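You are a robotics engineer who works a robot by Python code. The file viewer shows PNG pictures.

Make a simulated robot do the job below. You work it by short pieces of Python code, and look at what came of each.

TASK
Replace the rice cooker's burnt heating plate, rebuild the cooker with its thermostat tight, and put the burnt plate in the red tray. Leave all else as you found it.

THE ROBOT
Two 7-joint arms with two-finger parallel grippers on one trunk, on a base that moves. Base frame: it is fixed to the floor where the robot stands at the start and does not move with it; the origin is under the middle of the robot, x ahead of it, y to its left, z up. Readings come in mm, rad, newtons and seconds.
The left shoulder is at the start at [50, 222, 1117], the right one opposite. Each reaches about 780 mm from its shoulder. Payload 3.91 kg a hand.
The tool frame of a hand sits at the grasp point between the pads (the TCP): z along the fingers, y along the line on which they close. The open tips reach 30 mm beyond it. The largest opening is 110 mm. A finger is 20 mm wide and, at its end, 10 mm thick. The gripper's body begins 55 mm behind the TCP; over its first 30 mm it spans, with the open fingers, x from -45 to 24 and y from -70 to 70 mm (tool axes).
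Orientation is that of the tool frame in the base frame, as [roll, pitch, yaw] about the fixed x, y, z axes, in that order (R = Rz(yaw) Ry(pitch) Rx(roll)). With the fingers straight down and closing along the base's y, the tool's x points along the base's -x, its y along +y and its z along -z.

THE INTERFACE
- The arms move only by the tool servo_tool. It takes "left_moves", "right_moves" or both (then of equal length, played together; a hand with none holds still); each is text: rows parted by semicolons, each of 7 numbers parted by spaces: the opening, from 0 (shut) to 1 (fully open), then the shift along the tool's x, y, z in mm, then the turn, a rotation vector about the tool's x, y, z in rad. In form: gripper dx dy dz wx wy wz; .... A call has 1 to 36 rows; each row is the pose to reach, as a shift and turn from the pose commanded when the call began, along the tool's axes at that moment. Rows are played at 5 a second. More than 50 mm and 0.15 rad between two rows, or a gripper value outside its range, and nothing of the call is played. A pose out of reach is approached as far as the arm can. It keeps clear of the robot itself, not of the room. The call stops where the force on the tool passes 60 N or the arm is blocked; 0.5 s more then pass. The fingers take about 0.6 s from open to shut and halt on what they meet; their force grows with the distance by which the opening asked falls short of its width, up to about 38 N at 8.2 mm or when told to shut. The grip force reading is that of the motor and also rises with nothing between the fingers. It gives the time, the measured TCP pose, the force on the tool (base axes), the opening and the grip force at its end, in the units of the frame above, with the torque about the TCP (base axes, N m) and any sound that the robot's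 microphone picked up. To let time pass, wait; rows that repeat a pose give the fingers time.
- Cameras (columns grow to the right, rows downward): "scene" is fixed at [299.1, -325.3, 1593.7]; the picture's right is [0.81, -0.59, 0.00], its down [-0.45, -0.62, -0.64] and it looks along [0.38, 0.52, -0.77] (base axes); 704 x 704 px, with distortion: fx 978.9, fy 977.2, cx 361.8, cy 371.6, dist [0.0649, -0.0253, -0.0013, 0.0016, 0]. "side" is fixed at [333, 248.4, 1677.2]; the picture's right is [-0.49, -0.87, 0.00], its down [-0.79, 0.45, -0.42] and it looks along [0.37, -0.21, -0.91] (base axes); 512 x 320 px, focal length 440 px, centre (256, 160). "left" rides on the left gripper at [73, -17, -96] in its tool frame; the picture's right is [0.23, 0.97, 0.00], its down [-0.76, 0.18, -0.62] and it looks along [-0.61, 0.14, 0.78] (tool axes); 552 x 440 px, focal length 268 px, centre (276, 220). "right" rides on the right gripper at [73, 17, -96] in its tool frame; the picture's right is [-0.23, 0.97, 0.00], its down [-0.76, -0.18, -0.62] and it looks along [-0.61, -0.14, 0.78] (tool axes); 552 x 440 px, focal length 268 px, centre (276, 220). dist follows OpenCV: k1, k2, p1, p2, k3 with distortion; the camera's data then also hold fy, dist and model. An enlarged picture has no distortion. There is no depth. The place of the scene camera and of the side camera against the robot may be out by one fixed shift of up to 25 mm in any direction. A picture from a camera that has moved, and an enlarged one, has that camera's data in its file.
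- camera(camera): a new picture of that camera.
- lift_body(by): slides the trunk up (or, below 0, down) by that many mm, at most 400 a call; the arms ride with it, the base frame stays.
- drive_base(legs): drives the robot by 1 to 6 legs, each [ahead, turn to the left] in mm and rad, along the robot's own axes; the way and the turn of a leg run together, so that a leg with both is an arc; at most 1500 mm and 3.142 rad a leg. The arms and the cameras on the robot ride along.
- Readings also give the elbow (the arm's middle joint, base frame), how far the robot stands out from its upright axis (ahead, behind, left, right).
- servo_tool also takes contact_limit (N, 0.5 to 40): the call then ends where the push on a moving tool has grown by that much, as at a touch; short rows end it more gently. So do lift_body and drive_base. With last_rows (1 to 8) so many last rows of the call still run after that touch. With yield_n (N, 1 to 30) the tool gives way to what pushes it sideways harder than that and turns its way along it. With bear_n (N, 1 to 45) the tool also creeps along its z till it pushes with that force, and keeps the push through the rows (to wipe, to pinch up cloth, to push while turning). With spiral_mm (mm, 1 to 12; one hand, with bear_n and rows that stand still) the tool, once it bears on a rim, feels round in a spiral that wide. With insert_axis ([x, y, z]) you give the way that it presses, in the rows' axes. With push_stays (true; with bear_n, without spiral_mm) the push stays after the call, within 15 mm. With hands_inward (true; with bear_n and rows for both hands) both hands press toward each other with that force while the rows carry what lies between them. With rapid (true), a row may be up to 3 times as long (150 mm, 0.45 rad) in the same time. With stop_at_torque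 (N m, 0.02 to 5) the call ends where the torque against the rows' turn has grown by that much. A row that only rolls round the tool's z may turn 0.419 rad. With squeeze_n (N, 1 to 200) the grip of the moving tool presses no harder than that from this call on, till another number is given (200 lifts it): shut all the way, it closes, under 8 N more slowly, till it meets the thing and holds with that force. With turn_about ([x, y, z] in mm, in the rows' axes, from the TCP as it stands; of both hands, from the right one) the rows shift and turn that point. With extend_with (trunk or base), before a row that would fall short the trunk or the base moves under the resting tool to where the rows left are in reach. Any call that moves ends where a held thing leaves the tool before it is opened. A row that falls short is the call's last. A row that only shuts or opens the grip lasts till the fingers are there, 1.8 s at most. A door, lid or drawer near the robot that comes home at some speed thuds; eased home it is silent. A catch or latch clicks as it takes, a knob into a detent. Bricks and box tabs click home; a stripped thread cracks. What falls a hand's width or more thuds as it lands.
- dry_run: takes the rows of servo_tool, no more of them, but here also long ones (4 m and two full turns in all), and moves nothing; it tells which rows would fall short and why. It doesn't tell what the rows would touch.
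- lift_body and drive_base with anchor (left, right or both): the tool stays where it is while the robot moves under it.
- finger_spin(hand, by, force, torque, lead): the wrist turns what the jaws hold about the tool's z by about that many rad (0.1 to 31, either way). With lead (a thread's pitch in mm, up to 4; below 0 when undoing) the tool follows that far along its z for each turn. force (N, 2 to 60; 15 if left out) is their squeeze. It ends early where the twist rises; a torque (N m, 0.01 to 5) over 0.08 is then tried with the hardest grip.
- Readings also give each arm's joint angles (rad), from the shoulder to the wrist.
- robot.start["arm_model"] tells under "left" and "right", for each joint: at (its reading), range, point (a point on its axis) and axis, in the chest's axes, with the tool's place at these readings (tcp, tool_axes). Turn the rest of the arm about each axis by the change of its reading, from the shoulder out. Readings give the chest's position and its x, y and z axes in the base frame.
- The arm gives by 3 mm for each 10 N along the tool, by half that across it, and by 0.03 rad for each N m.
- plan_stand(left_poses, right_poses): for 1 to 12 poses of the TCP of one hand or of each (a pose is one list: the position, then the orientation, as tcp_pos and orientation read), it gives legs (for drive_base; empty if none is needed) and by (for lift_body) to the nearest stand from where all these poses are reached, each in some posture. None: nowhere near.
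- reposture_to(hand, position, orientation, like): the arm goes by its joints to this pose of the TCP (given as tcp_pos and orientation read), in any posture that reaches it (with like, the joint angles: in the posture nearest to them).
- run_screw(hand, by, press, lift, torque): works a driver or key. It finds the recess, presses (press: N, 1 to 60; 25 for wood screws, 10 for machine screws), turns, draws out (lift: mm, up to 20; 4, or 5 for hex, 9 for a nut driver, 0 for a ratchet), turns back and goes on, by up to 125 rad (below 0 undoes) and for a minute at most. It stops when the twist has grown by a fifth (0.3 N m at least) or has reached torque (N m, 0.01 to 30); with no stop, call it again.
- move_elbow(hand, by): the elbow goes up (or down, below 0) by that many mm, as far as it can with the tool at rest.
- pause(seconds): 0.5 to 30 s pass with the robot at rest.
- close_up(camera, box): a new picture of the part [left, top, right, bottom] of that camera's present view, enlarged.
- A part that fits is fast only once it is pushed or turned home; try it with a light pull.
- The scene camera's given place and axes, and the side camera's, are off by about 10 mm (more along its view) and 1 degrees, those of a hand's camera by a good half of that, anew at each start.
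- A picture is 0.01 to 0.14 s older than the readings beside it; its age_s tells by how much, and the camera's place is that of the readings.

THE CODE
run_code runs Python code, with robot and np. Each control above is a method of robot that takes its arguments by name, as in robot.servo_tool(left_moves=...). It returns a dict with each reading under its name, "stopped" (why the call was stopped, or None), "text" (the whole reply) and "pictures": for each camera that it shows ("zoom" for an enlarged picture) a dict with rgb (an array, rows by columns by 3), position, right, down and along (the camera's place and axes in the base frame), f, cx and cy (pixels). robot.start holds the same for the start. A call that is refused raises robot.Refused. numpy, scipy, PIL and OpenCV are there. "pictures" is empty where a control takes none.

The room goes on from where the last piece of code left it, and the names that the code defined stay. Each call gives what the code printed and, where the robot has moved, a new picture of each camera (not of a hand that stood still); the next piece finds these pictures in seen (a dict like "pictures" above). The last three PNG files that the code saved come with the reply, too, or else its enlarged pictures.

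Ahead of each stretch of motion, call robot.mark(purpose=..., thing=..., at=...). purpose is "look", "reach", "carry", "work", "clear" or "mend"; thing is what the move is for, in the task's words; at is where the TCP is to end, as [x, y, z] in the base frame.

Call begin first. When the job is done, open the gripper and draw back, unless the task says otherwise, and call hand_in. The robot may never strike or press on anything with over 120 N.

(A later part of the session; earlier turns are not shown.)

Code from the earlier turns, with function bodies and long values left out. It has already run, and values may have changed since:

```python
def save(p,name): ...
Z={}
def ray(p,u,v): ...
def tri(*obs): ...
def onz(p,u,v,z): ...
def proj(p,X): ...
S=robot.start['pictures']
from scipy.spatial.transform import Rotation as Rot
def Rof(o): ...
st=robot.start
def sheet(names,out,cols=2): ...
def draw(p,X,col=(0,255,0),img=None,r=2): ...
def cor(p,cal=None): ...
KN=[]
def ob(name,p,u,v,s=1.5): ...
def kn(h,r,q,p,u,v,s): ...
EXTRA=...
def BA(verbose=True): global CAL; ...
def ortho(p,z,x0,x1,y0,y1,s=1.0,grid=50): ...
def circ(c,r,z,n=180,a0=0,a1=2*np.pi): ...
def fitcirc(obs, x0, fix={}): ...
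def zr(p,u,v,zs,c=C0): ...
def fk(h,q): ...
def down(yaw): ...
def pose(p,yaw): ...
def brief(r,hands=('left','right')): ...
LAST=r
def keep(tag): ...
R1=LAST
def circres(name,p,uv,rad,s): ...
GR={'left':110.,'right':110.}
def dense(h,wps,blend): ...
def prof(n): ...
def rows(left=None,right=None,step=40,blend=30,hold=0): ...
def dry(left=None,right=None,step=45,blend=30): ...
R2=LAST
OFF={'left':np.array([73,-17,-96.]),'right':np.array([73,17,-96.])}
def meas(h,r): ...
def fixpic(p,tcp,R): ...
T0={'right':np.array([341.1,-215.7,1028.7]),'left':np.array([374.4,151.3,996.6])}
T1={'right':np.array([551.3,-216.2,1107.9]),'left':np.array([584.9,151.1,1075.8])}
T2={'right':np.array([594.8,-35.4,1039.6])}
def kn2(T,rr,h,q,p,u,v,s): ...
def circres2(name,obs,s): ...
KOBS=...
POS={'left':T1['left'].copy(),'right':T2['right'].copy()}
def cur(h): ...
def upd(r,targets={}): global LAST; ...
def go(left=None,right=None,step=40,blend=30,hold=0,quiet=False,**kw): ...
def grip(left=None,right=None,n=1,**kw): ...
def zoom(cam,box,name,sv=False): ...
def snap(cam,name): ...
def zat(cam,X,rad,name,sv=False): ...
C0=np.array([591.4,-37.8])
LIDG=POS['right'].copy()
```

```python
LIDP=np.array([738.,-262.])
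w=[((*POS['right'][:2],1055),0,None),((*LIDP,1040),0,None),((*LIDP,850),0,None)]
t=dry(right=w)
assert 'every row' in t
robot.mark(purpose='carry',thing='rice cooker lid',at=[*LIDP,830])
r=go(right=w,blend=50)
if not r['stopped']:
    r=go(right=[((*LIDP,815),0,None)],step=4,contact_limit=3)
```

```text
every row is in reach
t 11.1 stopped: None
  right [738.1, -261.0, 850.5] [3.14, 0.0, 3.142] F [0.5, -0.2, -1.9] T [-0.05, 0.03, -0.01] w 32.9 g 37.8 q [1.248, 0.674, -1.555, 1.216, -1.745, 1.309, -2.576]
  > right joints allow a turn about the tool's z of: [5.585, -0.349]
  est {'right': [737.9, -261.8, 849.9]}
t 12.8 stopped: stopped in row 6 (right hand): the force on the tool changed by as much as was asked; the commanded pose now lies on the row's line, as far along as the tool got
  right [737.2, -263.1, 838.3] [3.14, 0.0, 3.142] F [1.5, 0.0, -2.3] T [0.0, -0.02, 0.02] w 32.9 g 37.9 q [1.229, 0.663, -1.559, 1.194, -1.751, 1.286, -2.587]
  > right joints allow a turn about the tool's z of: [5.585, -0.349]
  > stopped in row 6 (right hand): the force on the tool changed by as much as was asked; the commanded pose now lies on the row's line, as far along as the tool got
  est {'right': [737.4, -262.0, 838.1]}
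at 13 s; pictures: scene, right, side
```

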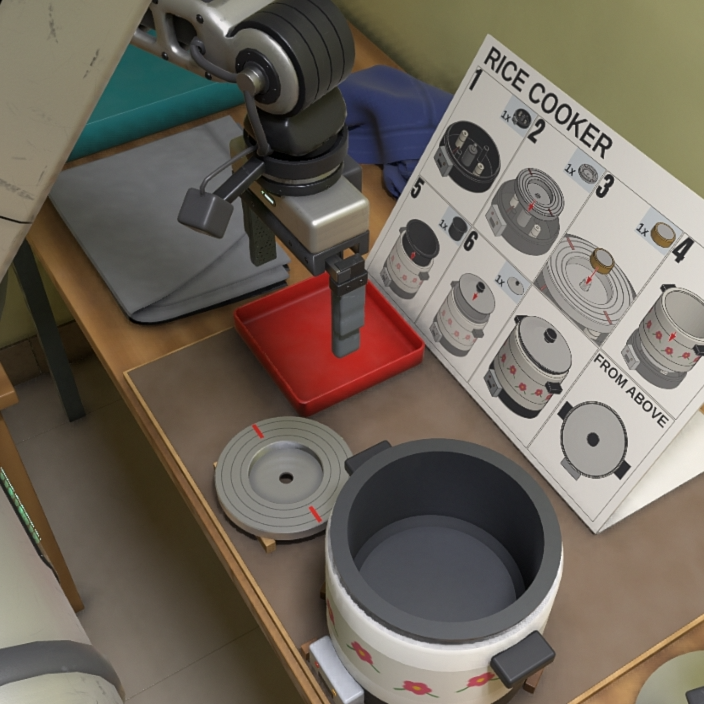

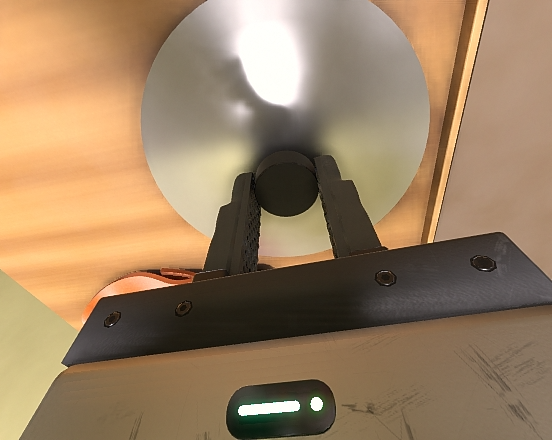

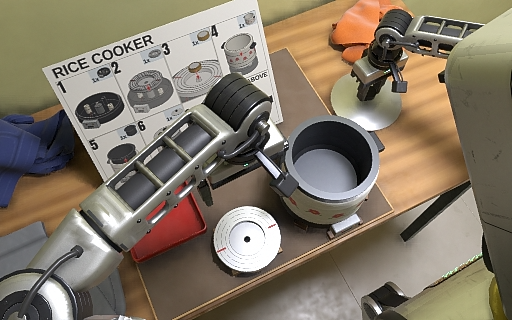

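```python
r=robot.pause(seconds=0.5);upd(r);brief(r,['right'])
zoom('scene',[290,414,580,704],'sc_pot',1);zoom('side',[265,105,395,215],'sd_pot',1);zoom('scene',[604,604,704,704],'sc_lid',1)
```

```text
t 13.3 stopped: None
  right [737.3, -263.2, 838.4] [3.14, 0.001, 3.137] F [-0.2, 0.1, -1.1] T [0.01, 0.01, 0.01] w 32.9 g 37.9 q [1.229, 0.663, -1.559, 1.194, -1.751, 1.286, -2.587]
at 13 s; pictures: scene, side, sc_pot.png, sd_pot.png, sc_lid.png
```

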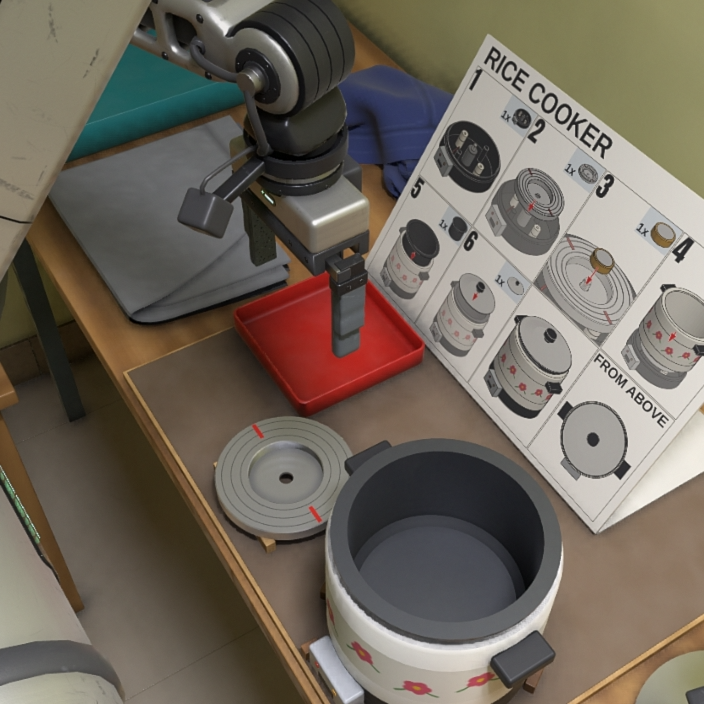

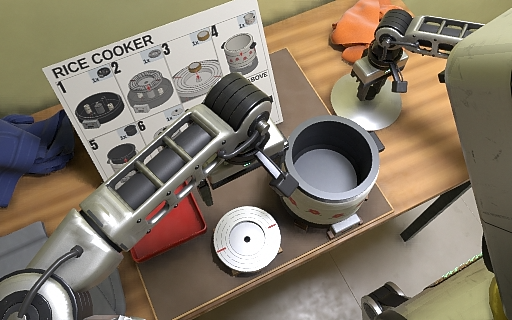

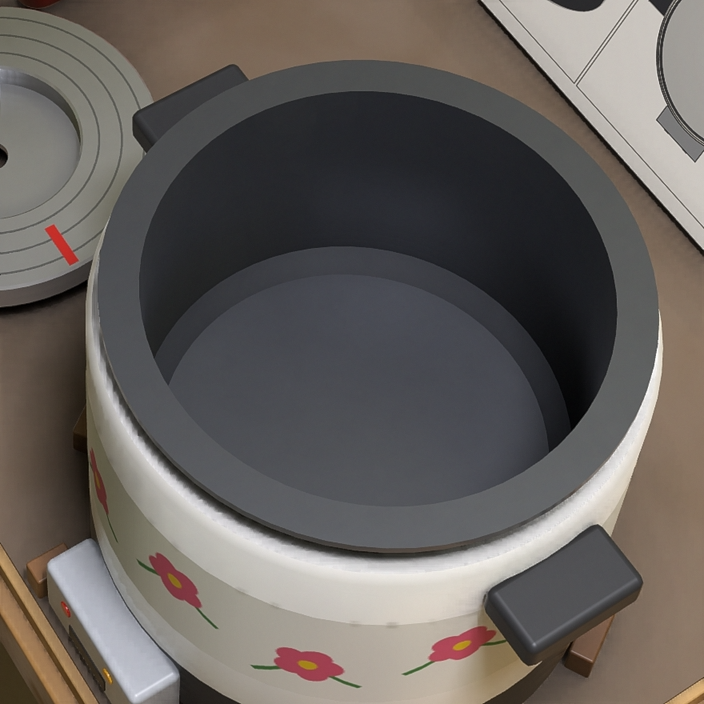

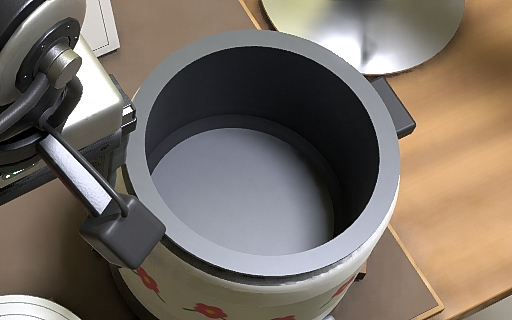

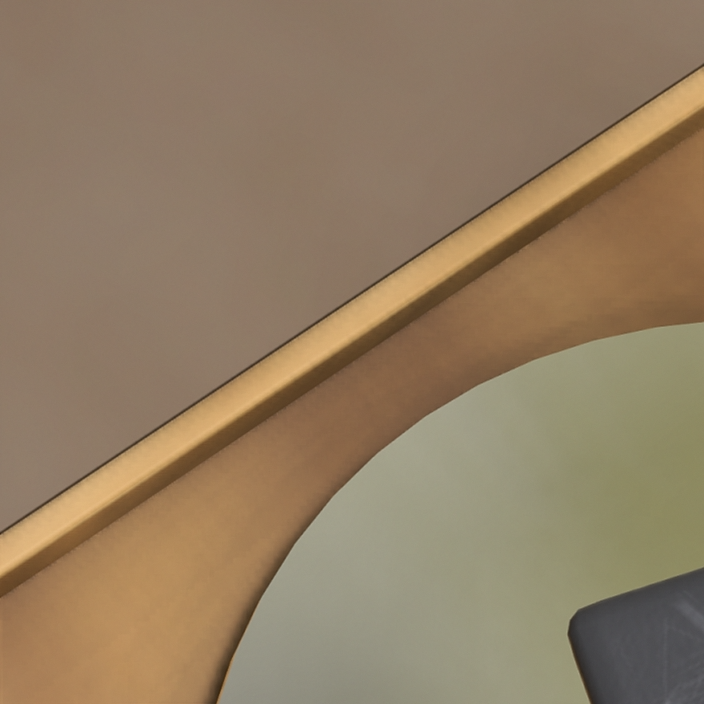

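```python
print('flange out',fitcirc([('sc_pot',[(355,60),(98,275),(659,310),(390,548),(160,140),(560,124)]),('sd_pot',[(258,29),(400,155),(270,276)])],[591.4,-37.8,89,953]))
print('flange in',fitcirc([('sc_pot',[(360,91),(139,280),(617,310),(390,506)]),('sd_pot',[(258,46),(145,145),(380,152),(270,256)])],[591.4,-37.8,76,953]))
fx={0:C0[0],1:C0[1]}
print('floor',fitcirc([('sc_pot',[(350,274),(172,385),(548,445),(480,320)]),('sd_pot',[(225,127),(334,220),(155,168)])],[591.4,-37.8,69,850]))
print('flange bot',zr('sc_h',50,322,[952,951,950,949],C0),zr('sc_h',50,310,[955,954,953],C0))
print('shell top',zr('sc_h',50,373,[946,944,942,940,938],C0),zr('r1_h',394,200,[946,944,942,940,938],C0))
print('flange r1',zr('r1_h',428,250,[954,952,950],C0),zr('r1_h',436,250,[956,954,952,950],C0))
print('lid edge',fitcirc([('sc_lid',[(218,700),(330,500),(500,375),(700,323)]),('sd_pot',[(380,75),(464,5),(430,60)])],[737.4,-262,86,785]))
```

```text
flange out (array([591.1, -37.8,  88. , 953.2]), 0.45)
flange in (array([590.4, -38. ,  74.8, 954.1]), 0.24)
floor (array([591.2, -38.1,  67.3, 849.2]), 0.25)
flange bot [(952, 89.2), (951, 88.7), (950, 88.2), (949, 87.8)] [(955, 89.0), (954, 88.6), (953, 88.1)]
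shell top [(946, 92.9), (944, 92.0), (942, 91.1), (940, 90.2), (938, 89.3)] [(946, 92.8), (944, 92.1), (942, 91.4), (940, 90.7), (938, 90.0)]
flange r1 [(954, 89.5), (952, 88.8), (950, 88.1)] [(956, 89.0), (954, 88.3), (952, 87.6), (950, 86.9)]
lid edge (array([ 739.9, -264.3,   88.5,  776.7]), 0.38)
at 13 s; pictures: none, as the robot has not moved
```

```python
POTP=np.array([545.,-249.]);e=np.array([0,81.5])
SHP=np.array([640.,-432.])
def two(c,z,g=None): return ((*(c+e),z),0,g),((*(c-e),z),0,g)
def both(*l): return dict(left=[a for a,b in l],right=[b for a,b in l])
wl=[two(C0,1020,40)[0],two(C0,976)[0]]
wr=[((*LIDP,1030),0,40),two(C0,1020,40)[1],two(C0,976)[1]]
dry(left=wl,right=wr)
def dryraw(left=None,right=None):
    m={}
    for h,w in(('left',left),('right',right)):
        if not w: continue
        p0,R0=cur(h)
        m[h+'_moves']='; '.join('%.3f %.1f %.1f %.1f %.4f %.4f %.4f'%((g or 15)/110,*(R0.T@(np.array(p)-p0)),*Rot.from_matrix(R0.T@(down(R) if np.isscalar(R) else R)).as_rotvec()) for p,R,g in w)
    print(robot.dry_run(**m)['text'])
dryraw(**both(two(C0,1020,40),two(C0,976),two(C0,1095),two(POTP,1095),two(POTP,903)))
```

```text
every row is in reach
every row is in reach
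at 13 s; pictures: scene, side
```

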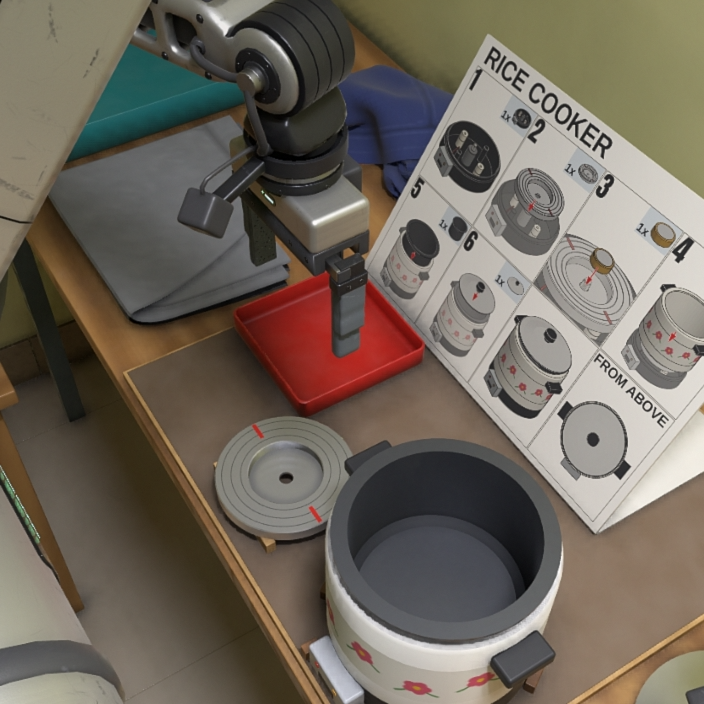

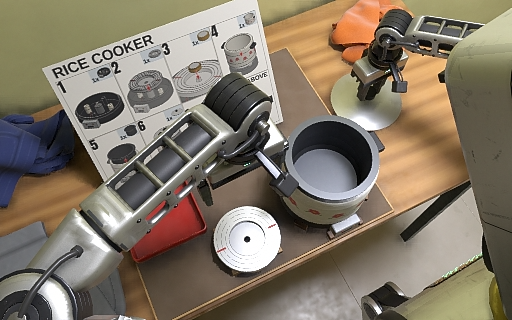

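```python
POTP=np.array([541.,-258.]);PY=0.25;e=81.5*np.array([-np.sin(PY),np.cos(PY)])
SHP=np.array([648.,-434.])
CP=np.array([591.0,-37.9])
def two(c,z,g=None): return ((*(c+e),z),PY,g),((*(c-e),z),PY,g)
dryraw(**both(two(CP,1020,40),two(CP,976),two(CP,1095),two(POTP,1095),two(POTP,903)))
p=POS['right']
r=go(right=[((p[0],p[1],p[2]-8),0,None)],step=2,contact_limit=4)
```

```text
every row is in reach
t 14.6 stopped: stopped in row 4 (right hand): the force on the tool changed by as much as was asked; the commanded pose now lies on the row's line, as far along as the tool got
  right [737.4, -263.2, 838.1] [3.14, 0.001, 3.139] F [1.0, -0.5, -0.5] T [0.07, 0.0, -0.02] w 32.9 g 37.4 q [1.229, 0.663, -1.559, 1.19, -1.751, 1.286, -2.588]
  > right joints allow a turn about the tool's z of: [5.585, -0.349]
  > stopped in row 4 (right hand): the force on the tool changed by as much as was asked; the commanded pose now lies on the row's line, as far along as the tool got
  est {'right': [737.7, -262.9, 838.0]}
at 15 s; pictures: scene, side
```

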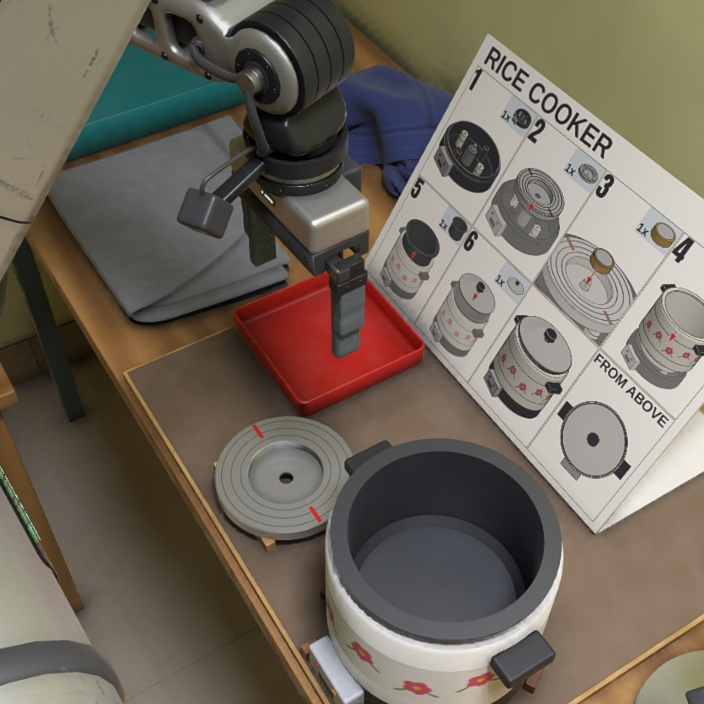

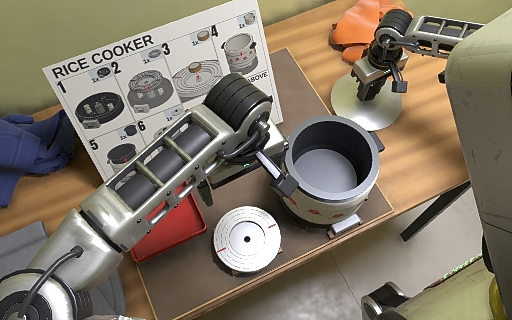

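```python
LIDT=POS['right'].copy()
robot.mark(purpose='clear',thing='rice cooker lid',at=[*LIDT[:2],900])
r=grip(right=52)
robot.mark(purpose='reach',thing='rice cooker pot',at=list(two(CP,976)[1][0]))
wl=[two(CP,1030,36)[0],two(CP,998,36)[0]]
wr=[((*LIDT[:2],910),0,52),((680,-200,1020),0.15,40),two(CP,1030,36)[1],two(CP,998,36)[1]]
r=go(left=wl,right=wr,blend=50)
zat('left',[*(CP+e),955],45,'l3');zat('right',[*(CP-e),955],45,'r3')
ims=[]
for n in('l3','r3'):
    q=cor(Z[n]);im=draw(q,circ(CP,88,953.5),r=1);im=draw(q,circ(CP,75,953.5),img=im,r=1);im=draw(q,circ(CP,91.5,943),(255,0,0),img=im,r=1);ims.append(im)
sheet(ims,'s.png')
```

```text
t 15.2 stopped: None
  right [737.4, -263.2, 838.1] [3.14, 0.001, 3.139] F [0.2, -0.8, -0.2] T [-0.03, 0.01, 0.02] w 51.9 g 0.1 q [1.229, 0.663, -1.559, 1.19, -1.751, 1.286, -2.588]
  > right joints allow a turn about the tool's z of: [5.585, -0.349]
t 17.9 stopped: None
  left [570.4, 40.7, 998.6] [3.136, -0.001, -2.887] F [0.8, 0.2, 0.0] T [0.02, 0.01, 0.0] w 35.9 g 0.1 q [1.7, 0.415, -1.731, 1.958, -1.501, 1.431, -1.36]
  right [610.1, -116.5, 999.4] [-3.14, -0.003, -2.89] F [0.9, -0.8, 0.3] T [-0.04, -0.03, 0.0] w 35.9 g 0.1 q [1.468, 0.646, -1.473, 1.932, -1.634, 1.637, -2.115]
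  > left joints allow a turn about the tool's z of: [1.571, -4.363]
  > right joints allow a turn about the tool's z of: [5.061, -0.873]
  est {'left': [570.8, 40.8, 997.9], 'right': [610.7, -116.9, 998.0]}
at 18 s; pictures: scene, right, left, side, s.png
```

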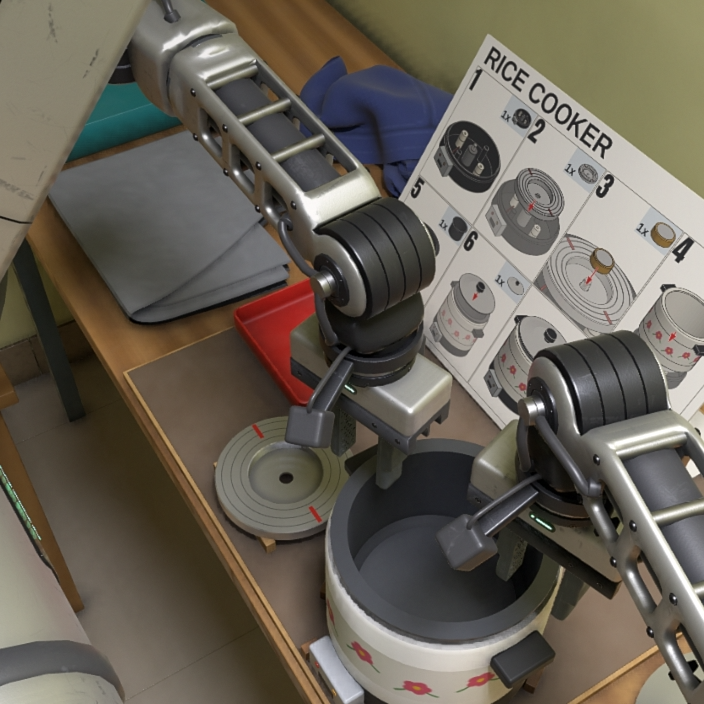

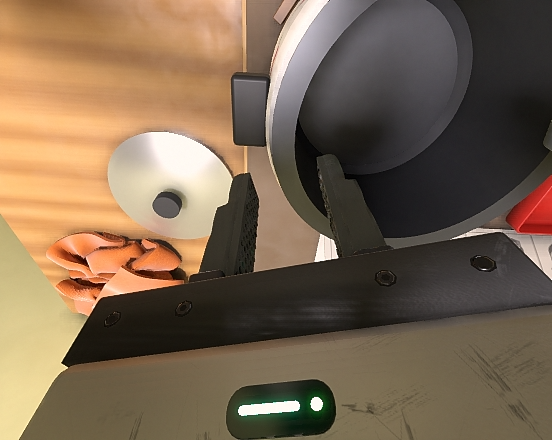

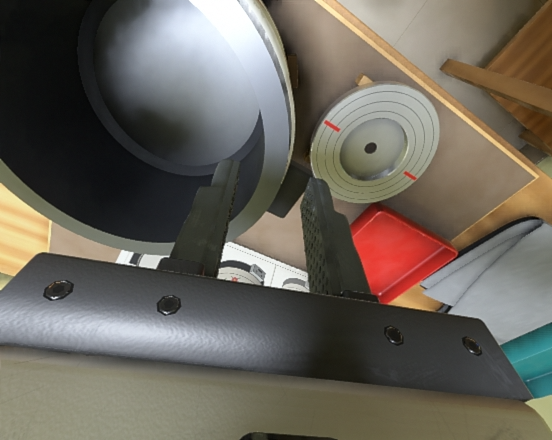

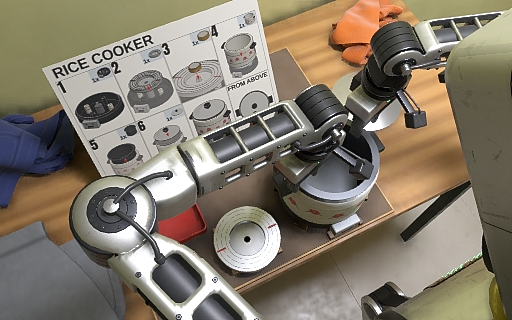

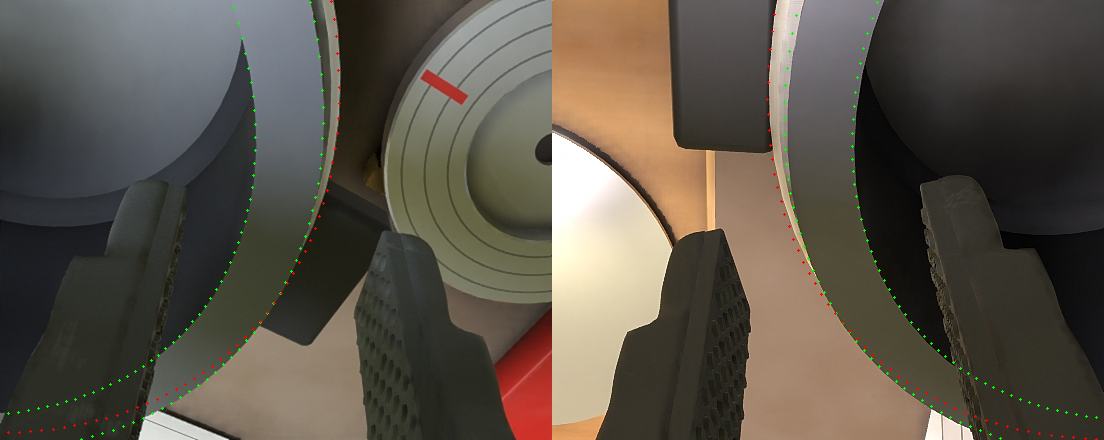

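```python
zat('left',[562.6,158.8,815],75,'l3_plate');zat('right',[*LIDT[:2],800],100,'r3_lid')
r=go(**both(two(CP,975.5,28)),step=12)
r=grip(left=0,right=0)
POTG={h:POS[h].copy() for h in POS};print(POTG)
```

```text
t 19.3 stopped: None
  left [571.1, 40.1, 975.9] [-3.134, 0.0, -2.896] F [-0.6, 0.0, 0.7] T [0.04, -0.04, 0.01] w 27.0 g 0.0 q [1.656, 0.421, -1.761, 1.958, -1.557, 1.389, -1.367]
  right [610.5, -117.2, 975.7] [-3.14, -0.003, -2.89] F [0.5, 0.4, -0.2] T [-0.01, -0.01, 0.01] w 27.4 g 0.1 q [1.426, 0.644, -1.499, 1.922, -1.682, 1.599, -2.122]
  > left joints allow a turn about the tool's z of: [1.571, -4.363]
  > right joints allow a turn about the tool's z of: [5.236, -0.873]
  est {'left': [571.0, 40.9, 975.4], 'right': [611.0, -116.9, 975.3]}
t 19.9 stopped: None
  left [571.0, 39.9, 975.8] [-3.133, -0.002, -2.898] F [0.0, -1.0, -0.7] T [-0.04, -0.03, 0.0] w 13.6 g 37.6 q [1.655, 0.421, -1.761, 1.958, -1.557, 1.389, -1.368]
  right [610.6, -117.0, 975.7] [-3.141, -0.003, -2.892] F [0.5, 0.6, -1.0] T [0.04, -0.04, -0.06] w 13.5 g 37.8 q [1.426, 0.644, -1.499, 1.922, -1.682, 1.597, -2.121]
  > left joints allow a turn about the tool's z of: [1.571, -4.363]
  > right joints allow a turn about the tool's z of: [5.236, -0.873]
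{'left': array([571.049,  40.903, 975.392]), 'right': array([ 610.953, -116.809,  975.259])}
at 20 s; pictures: scene, right, left, side, 074_zoom.png, 076_zoom.png
```

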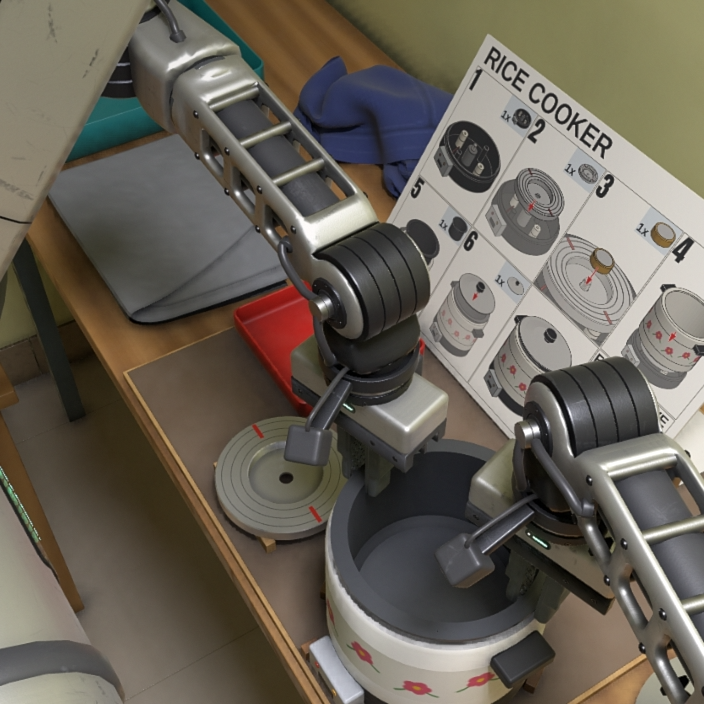

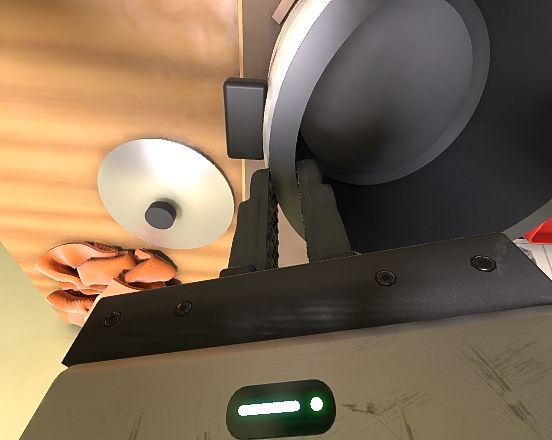

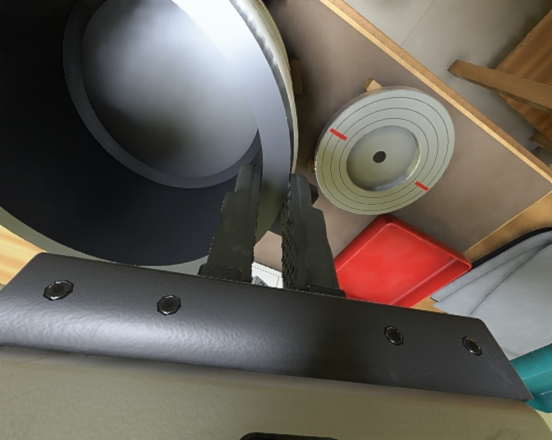

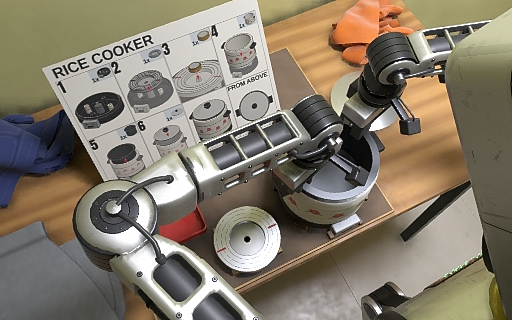

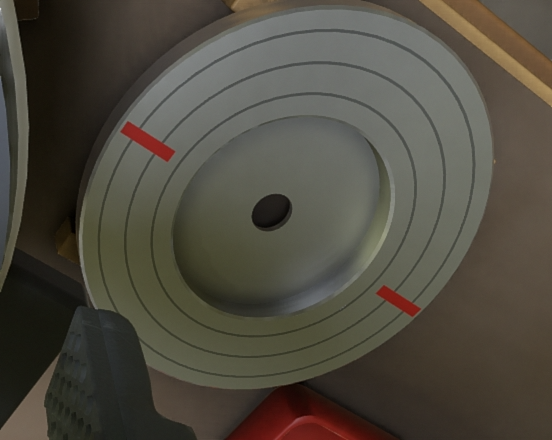

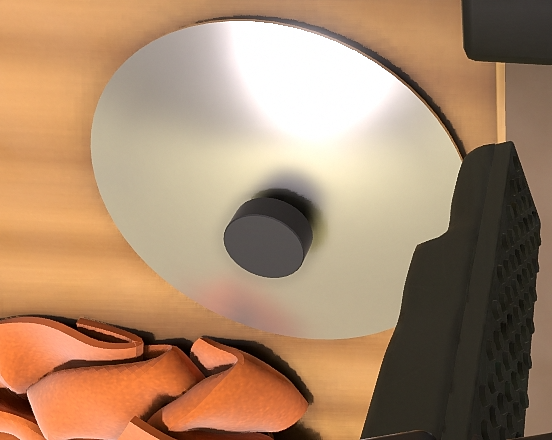

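```python
def measR(h,r):
    _,R,_=fk(h,r[h+'_joint angles']);R=np.array(r['chest axes']).T@R
    U,_,Vt=np.linalg.svd(R);R=U@Vt
    return mixR(R,Rof(r[h+'_orientation']),0.2)
def mixR(A,B,f): return A@Rot.from_rotvec(f*Rot.from_matrix(A.T@B).as_rotvec()).as_matrix()
def tilt(R): return Rot.from_matrix(R@down(0).T).as_euler('zxy')[[1,2,0]].round(4)
ORI={h:measR(h,LAST) for h in POS}
for h in POS: print(h,tilt(ORI[h]).tolist(),tilt(Rof(LAST[h+'_orientation'])).tolist())
def cur(h): return POS[h].copy(),ORI[h].copy()
def upd(r,targets={}):
    global LAST
    LAST={**LAST,**r}
    for h in('left','right'):
        m=meas(h,LAST);mR=measR(h,LAST)
        pred,pR=(np.array(targets[h][0],float),targets[h][1]) if h in targets else (POS[h],ORI[h])
        pR=ORI[h] if pR is None else down(pR) if np.isscalar(pR) else pR
        f=0.35 if h in targets else 0.15
        if np.linalg.norm(m-pred)>3 or (r['stopped'] and h in targets): POS[h]=m
        else: POS[h]=(1-f)*pred+f*m
        ORI[h]=mR if np.linalg.norm(Rot.from_matrix(pR.T@mR).as_rotvec())>0.012 else mixR(pR,mR,f)
def go(left=None,right=None,step=40,blend=30,hold=0,quiet=False,**kw):
    m,g=rows(left,right,step,blend,hold)
    r=robot.servo_tool(**m,**kw);GR.update(g)
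    upd(r,{h:w[-1] for h,w in(('left',left),('right',right)) if w})
    if not quiet: brief(r,list(g));print('  est',{h:(POS[h].round(1).tolist(),tilt(ORI[h]).tolist()) for h in g})
    return r
def brief(r,hands=('left','right')):
    print('t',r['clock'],'stopped:',r['stopped'])
    for h in hands:
        if h+'_tcp_pos' in r: print(' ',h,r[h+'_tcp_pos'],r[h+'_orientation'],'F',r[h+'_wrist_force'],'T',r[h+'_torque'],'w',r[h+'_width'],'g',r[h+'_finger_force'],'q',r.get(h+'_joint angles'))
    known=('clock','left_','right_','trunk','robot x','stands','chest','left joints allow','right joints allow','stopped in')
    for l in r['text'].split('\n'):
        if not l.startswith(known): print('  >',l)
def pot(c,dz,g=None):
    d=np.r_[np.array(c)-CP,dz];return (POTG['left']+d,PY,g),(POTG['right']+d,PY,g)
robot.mark(purpose='carry',thing='rice cooker pot',at=list(pot(POTP,-70)[1][0]))
r=go(**both(pot(CP,118)),step=22)
```

```text
left [-0.0089, 0.0003, 0.2437] [-0.0088, -0.0001, 0.2436]
right [-0.0004, 0.0029, 0.2502] [-0.0013, 0.0028, 0.2496]
t 21.8 stopped: None
  left [571.1, 40.5, 1094.6] [3.14, 0.007, -2.896] F [-2.6, 1.3, -0.8] T [-0.15, -0.05, -0.22] w 13.7 g 38.1 q [1.868, 0.424, -1.587, 1.918, -1.288, 1.581, -1.4]
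  right [611.3, -116.2, 1093.2] [3.141, 0.004, -2.894] F [2.1, -0.2, -1.0] T [0.19, 0.03, -0.07] w 13.5 g 38.4 q [1.646, 0.621, -1.363, 1.888, -1.435, 1.787, -2.103]
  est {'left': ([571.0, 40.8, 1093.7], [0.001, -0.0027, 0.2489]), 'right': ([610.9, -116.5, 1093.1], [0.0005, -0.0014, 0.2492])}
at 22 s; pictures: scene, right, left, side
```

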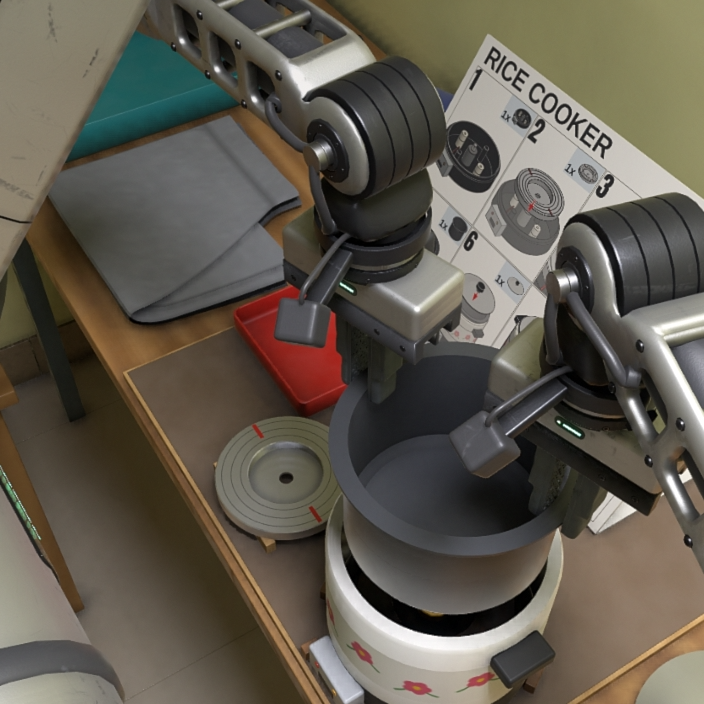

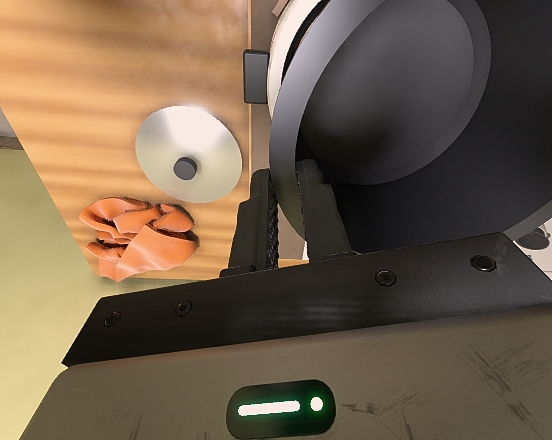

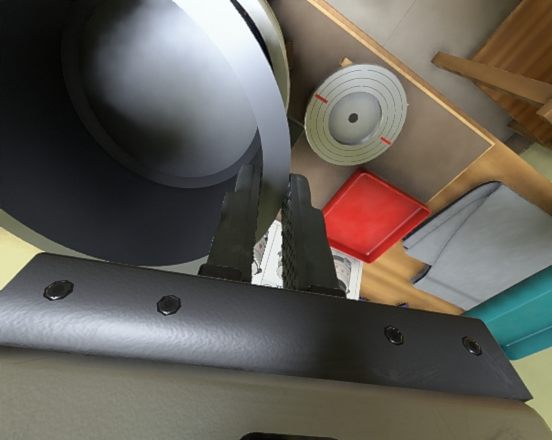

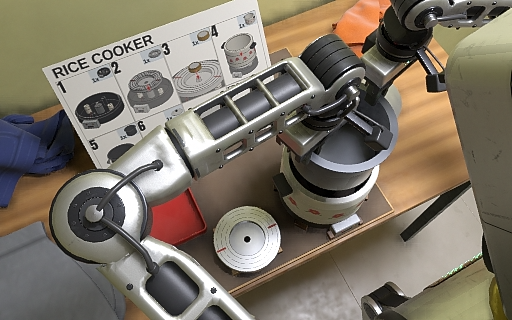

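```python
w=both(pot(POTP,120),pot(POTP,-60))
t=dry(**w);assert 'every row' in t
r=go(**w,step=25,blend=35)
if not r['stopped']:
    r=go(**both(pot(POTP,-82)),step=3,contact_limit=4)
```

```text
every row is in reach
t 25.8 stopped: None
  left [522.1, -179.8, 917.5] [3.141, -0.002, -2.89] F [-1.2, -0.5, -1.3] T [-0.19, 0.08, -0.15] w 13.7 g 38.5 q [1.571, -0.368, -1.881, 1.316, -1.487, 1.271, -1.216]
  right [563.1, -336.2, 916.0] [-3.139, 0.01, -2.89] F [0.3, 1.2, -1.4] T [0.05, -0.08, -0.01] w 13.5 g 38.2 q [1.258, 1.356, -1.546, 2.072, -1.773, 1.353, -2.658]
  est {'left': ([521.5, -179.3, 915.6], [0.0001, 0.0009, 0.251]), 'right': ([561.3, -336.6, 915.3], [-0.0003, -0.0028, 0.2508])}
t 27.3 stopped: stopped in row 5 (left hand): the force on the tool changed by as much as was asked; the commanded pose now lies on the row's line, as far along as the tool got
  left [520.8, -179.6, 910.4] [-3.14, -0.002, -2.892] F [-1.9, -1.2, 1.2] T [-0.21, 0.06, -0.18] w 13.7 g 38.2 q [1.559, -0.374, -1.894, 1.314, -1.496, 1.26, -1.215]
  right [560.1, -336.4, 908.8] [-3.139, 0.008, -2.892] F [-0.1, 0.9, -2.1] T [0.08, -0.04, -0.07] w 13.5 g 38.0 q [1.243, 1.353, -1.55, 2.066, -1.785, 1.339, -2.655]
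  est {'left': ([520.3, -179.7, 909.2], [-0.0, 0.0007, 0.2493]), 'right': ([560.7, -336.3, 909.1], [-0.0006, -0.0025, 0.2498])}
at 27 s; pictures: scene, right, left, side
```

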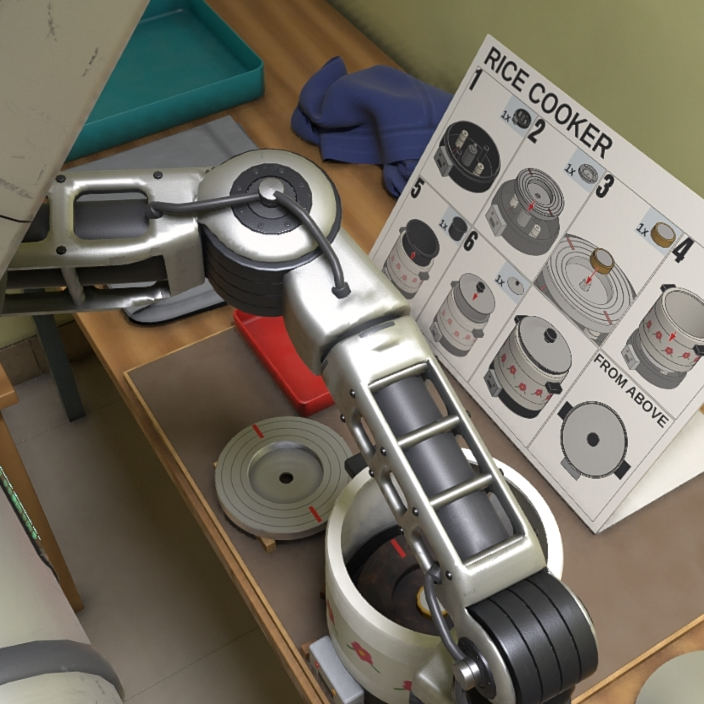

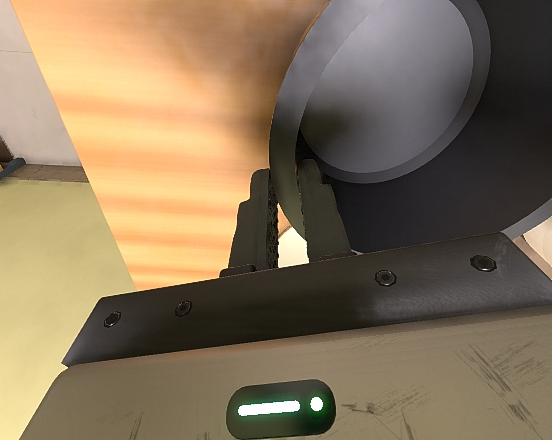

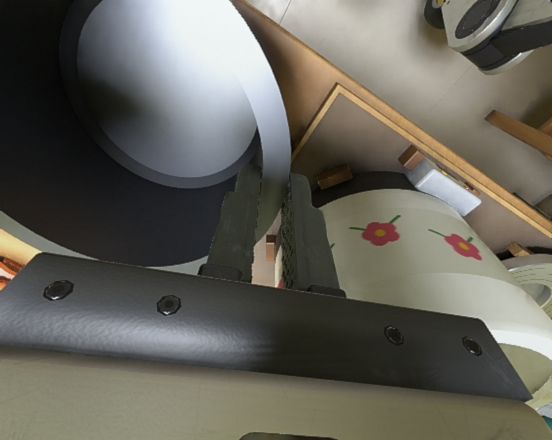

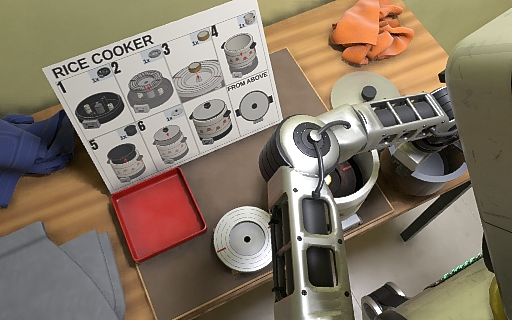

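```python
POTT={h:POS[h].copy() for h in POS}
zoom('left',[300,120,552,320],'l4_seam',1);zoom('side',[360,110,490,215],'sd4',1);zoom('scene',[320,470,480,630],'sc4',1)
```

```text
at 27 s; pictures: l4_seam.png, sd4.png, sc4.png
```

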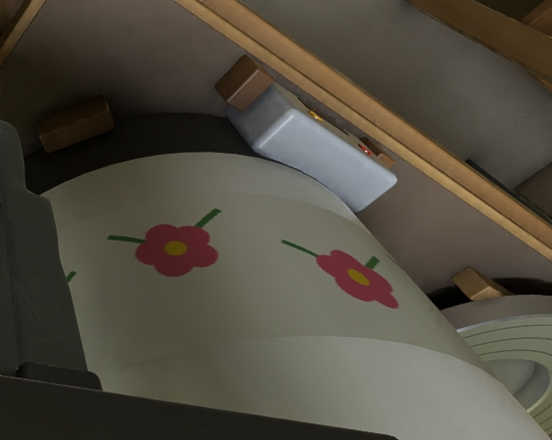

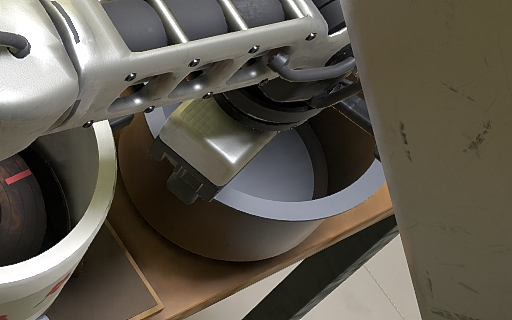

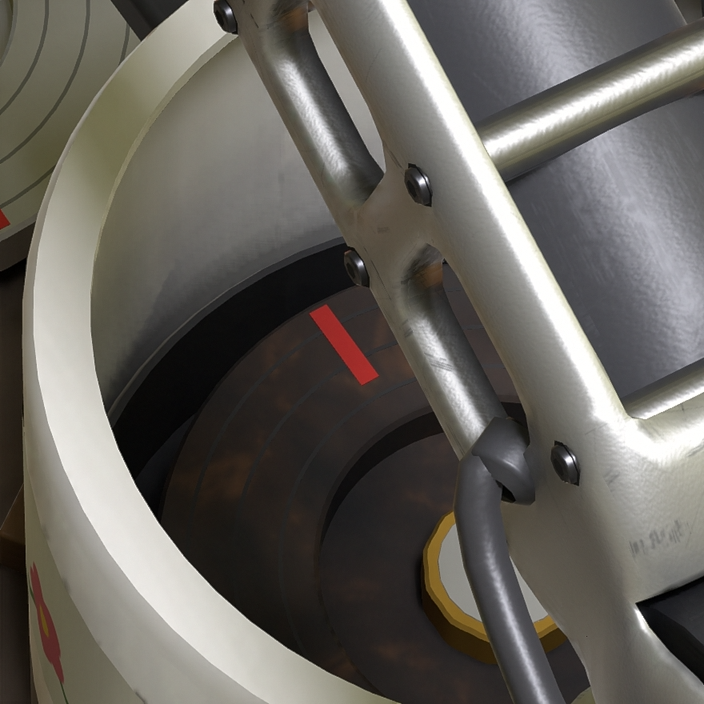

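```python
print('seam',fitcirc([('l4_seam',[(60,184),(130,159),(200,152),(270,160),(330,190)])],[*C0,92,830],{0:C0[0],1:C0[1],2:92}))
print('seam',fitcirc([('l4_seam',[(60,184),(130,159),(200,152),(270,160),(330,190)]),('sd_panel',[(40,168),(100,188),(160,192)]),('l_cook',[(100,187),(170,172)]),('r_cook',[(97,300),(130,245),(175,210)])],[*C0,92,830]))
robot.mark(purpose='clear',thing='rice cooker pot',at=[540,190,1000])
r=grip(left=28,right=28)
SY=-0.55;es=86*np.array([np.sin(SY),-np.cos(SY)])
wl=[((*POTT['left'][:2],1020),PY,28),((540,190,1020),0,50)]
wr=[((*POTT['right'][:2],1020),PY,28),((*(C0+es),1020),SY,38),((*(C0+es),995),SY,38)]
t=dry(left=wl,right=wr);assert 'every row' in t
robot.mark(purpose='reach',thing='rice cooker shell',at=[*(C0+es),935])
r=go(left=wl,right=wr,blend=40)
zoom('scene',[290,414,580,704],'sc5',1);zoom('side',[265,105,395,215],'sd5',1)
```

```text
seam (array([591.4, -37.8,  92. , 821.7]), 0.48)
seam (array([592.2, -37.7,  93.1, 822.6]), 0.51)
t 27.9 stopped: None
  left [521.1, -178.7, 910.2] [-3.14, -0.002, -2.892] F [0.9, 0.3, -0.7] T [0.0, 0.01, 0.01] w 28.5 g 0.0 q [1.559, -0.368, -1.894, 1.316, -1.497, 1.258, -1.216]
  right [559.8, -336.4, 908.7] [3.138, 0.002, -2.891] F [0.7, -0.4, -0.2] T [0.01, -0.06, -0.01] w 27.8 g 0.1 q [1.243, 1.353, -1.55, 2.061, -1.777, 1.339, -2.662]
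every row is in reach
t 31.4 stopped: None
  left [537.9, 190.4, 1021.4] [3.14, -0.001, -3.134] F [0.3, -0.4, -0.6] T [0.04, 0.0, 0.04] w 49.8 g 0.1 q [1.815, 0.988, -1.785, 2.286, -1.477, 1.477, -1.854]
  right [547.6, -111.8, 996.1] [-3.135, 0.0, 2.595] F [0.7, -0.1, 0.0] T [-0.03, 0.05, -0.02] w 36.6 g 0.0 q [1.44, 0.682, -1.473, 2.171, -1.644, 1.646, -1.114]
  est {'left': ([539.4, 190.1, 1020.5], [0.0003, -0.0003, 0.0025]), 'right': ([546.7, -111.4, 995.3], [-0.0019, 0.001, -0.5491])}
at 31 s; pictures: scene, right, left, side, sc5.png, sd5.png
```

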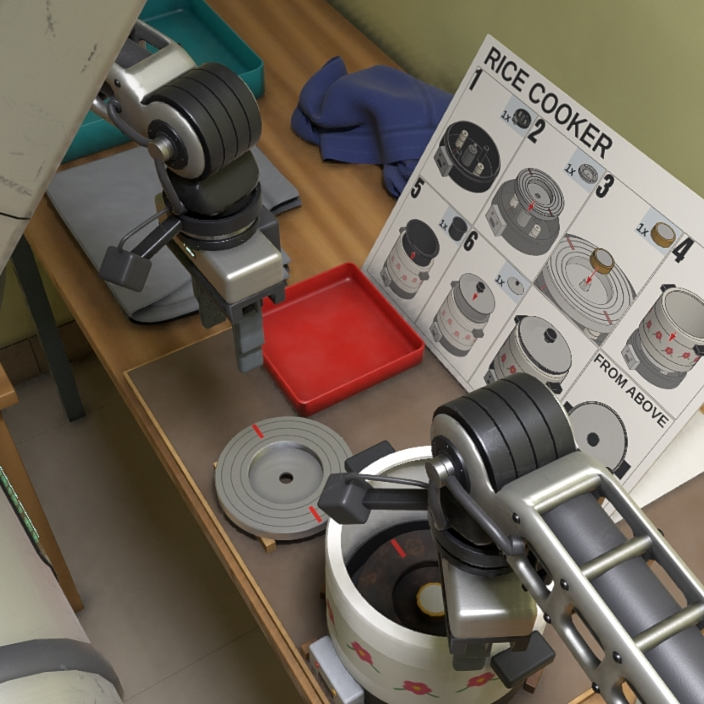

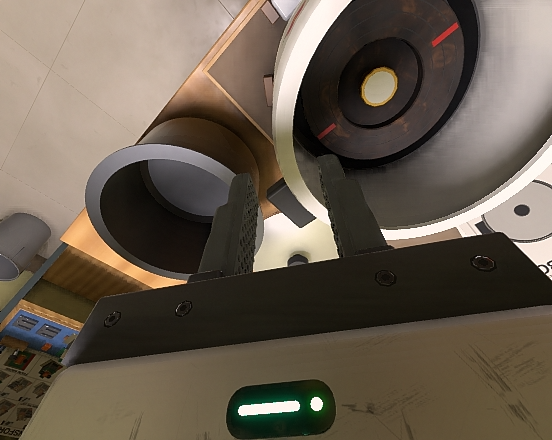

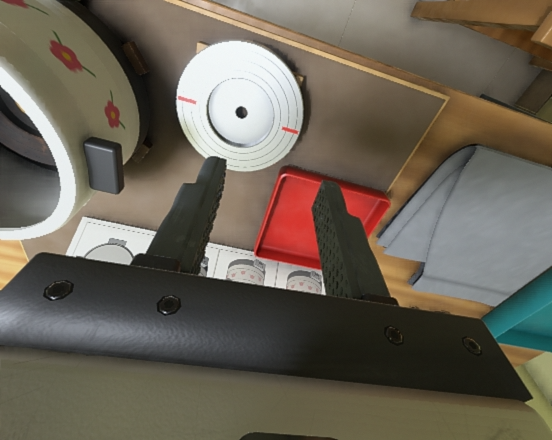

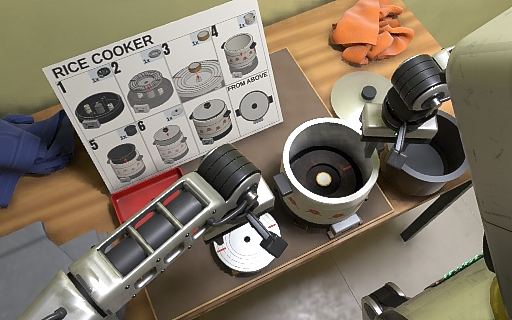

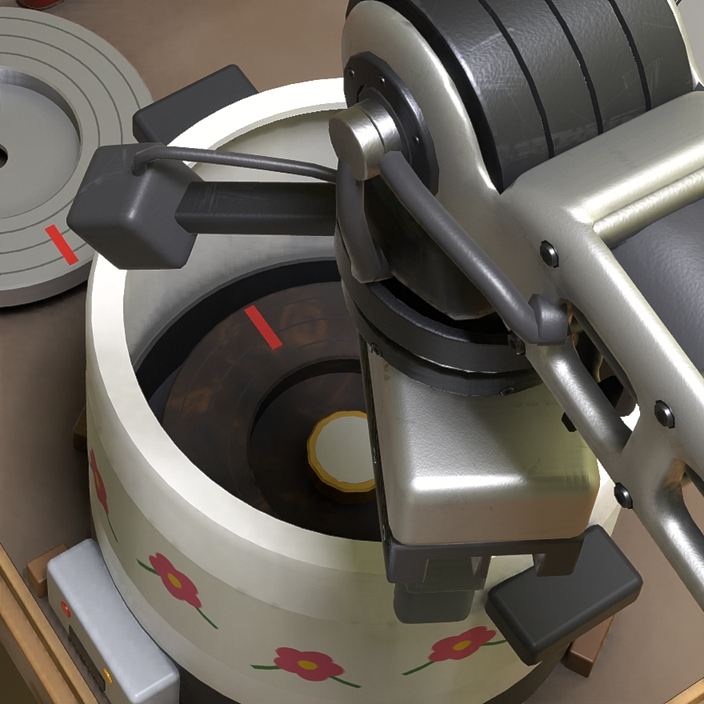

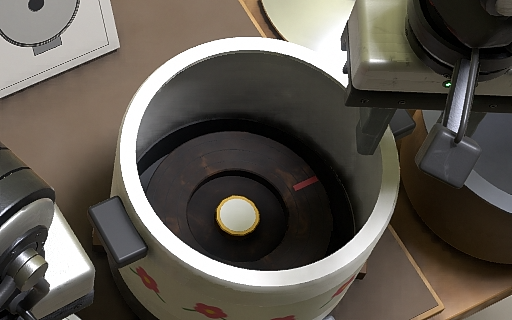

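```python
zoom('right',[265,0,552,245],'r5',1);zoom('right',[300,15,480,160],'r5_pl',1);zat('left',[562.6,158.8,815],75,'l5_plate',1);zoom('left',[0,30,200,250],'l5_sh');snap('right','r5_full');snap('left','l5_full')
print('rim in',fitcirc([('sd5',[(250,52),(136,155),(260,269),(381,180),(180,73)]),('sc5',[(124,320),(330,110),(370,541),(200,481),(230,138)])],[*C0,80,940]))
print('rim out',fitcirc([('sd5',[(250,37),(119,150),(397,190),(170,60)]),('sc5',[(330,78),(230,101)])],[*C0,91,943]))
```

```text
rim in (array([590. , -37.8,  79.1, 938.9]), 0.94)
rim out (array([589.8, -37. ,  90.1, 940.8]), 0.21)
at 31 s; pictures: r5.png, r5_pl.png, l5_plate.png
```

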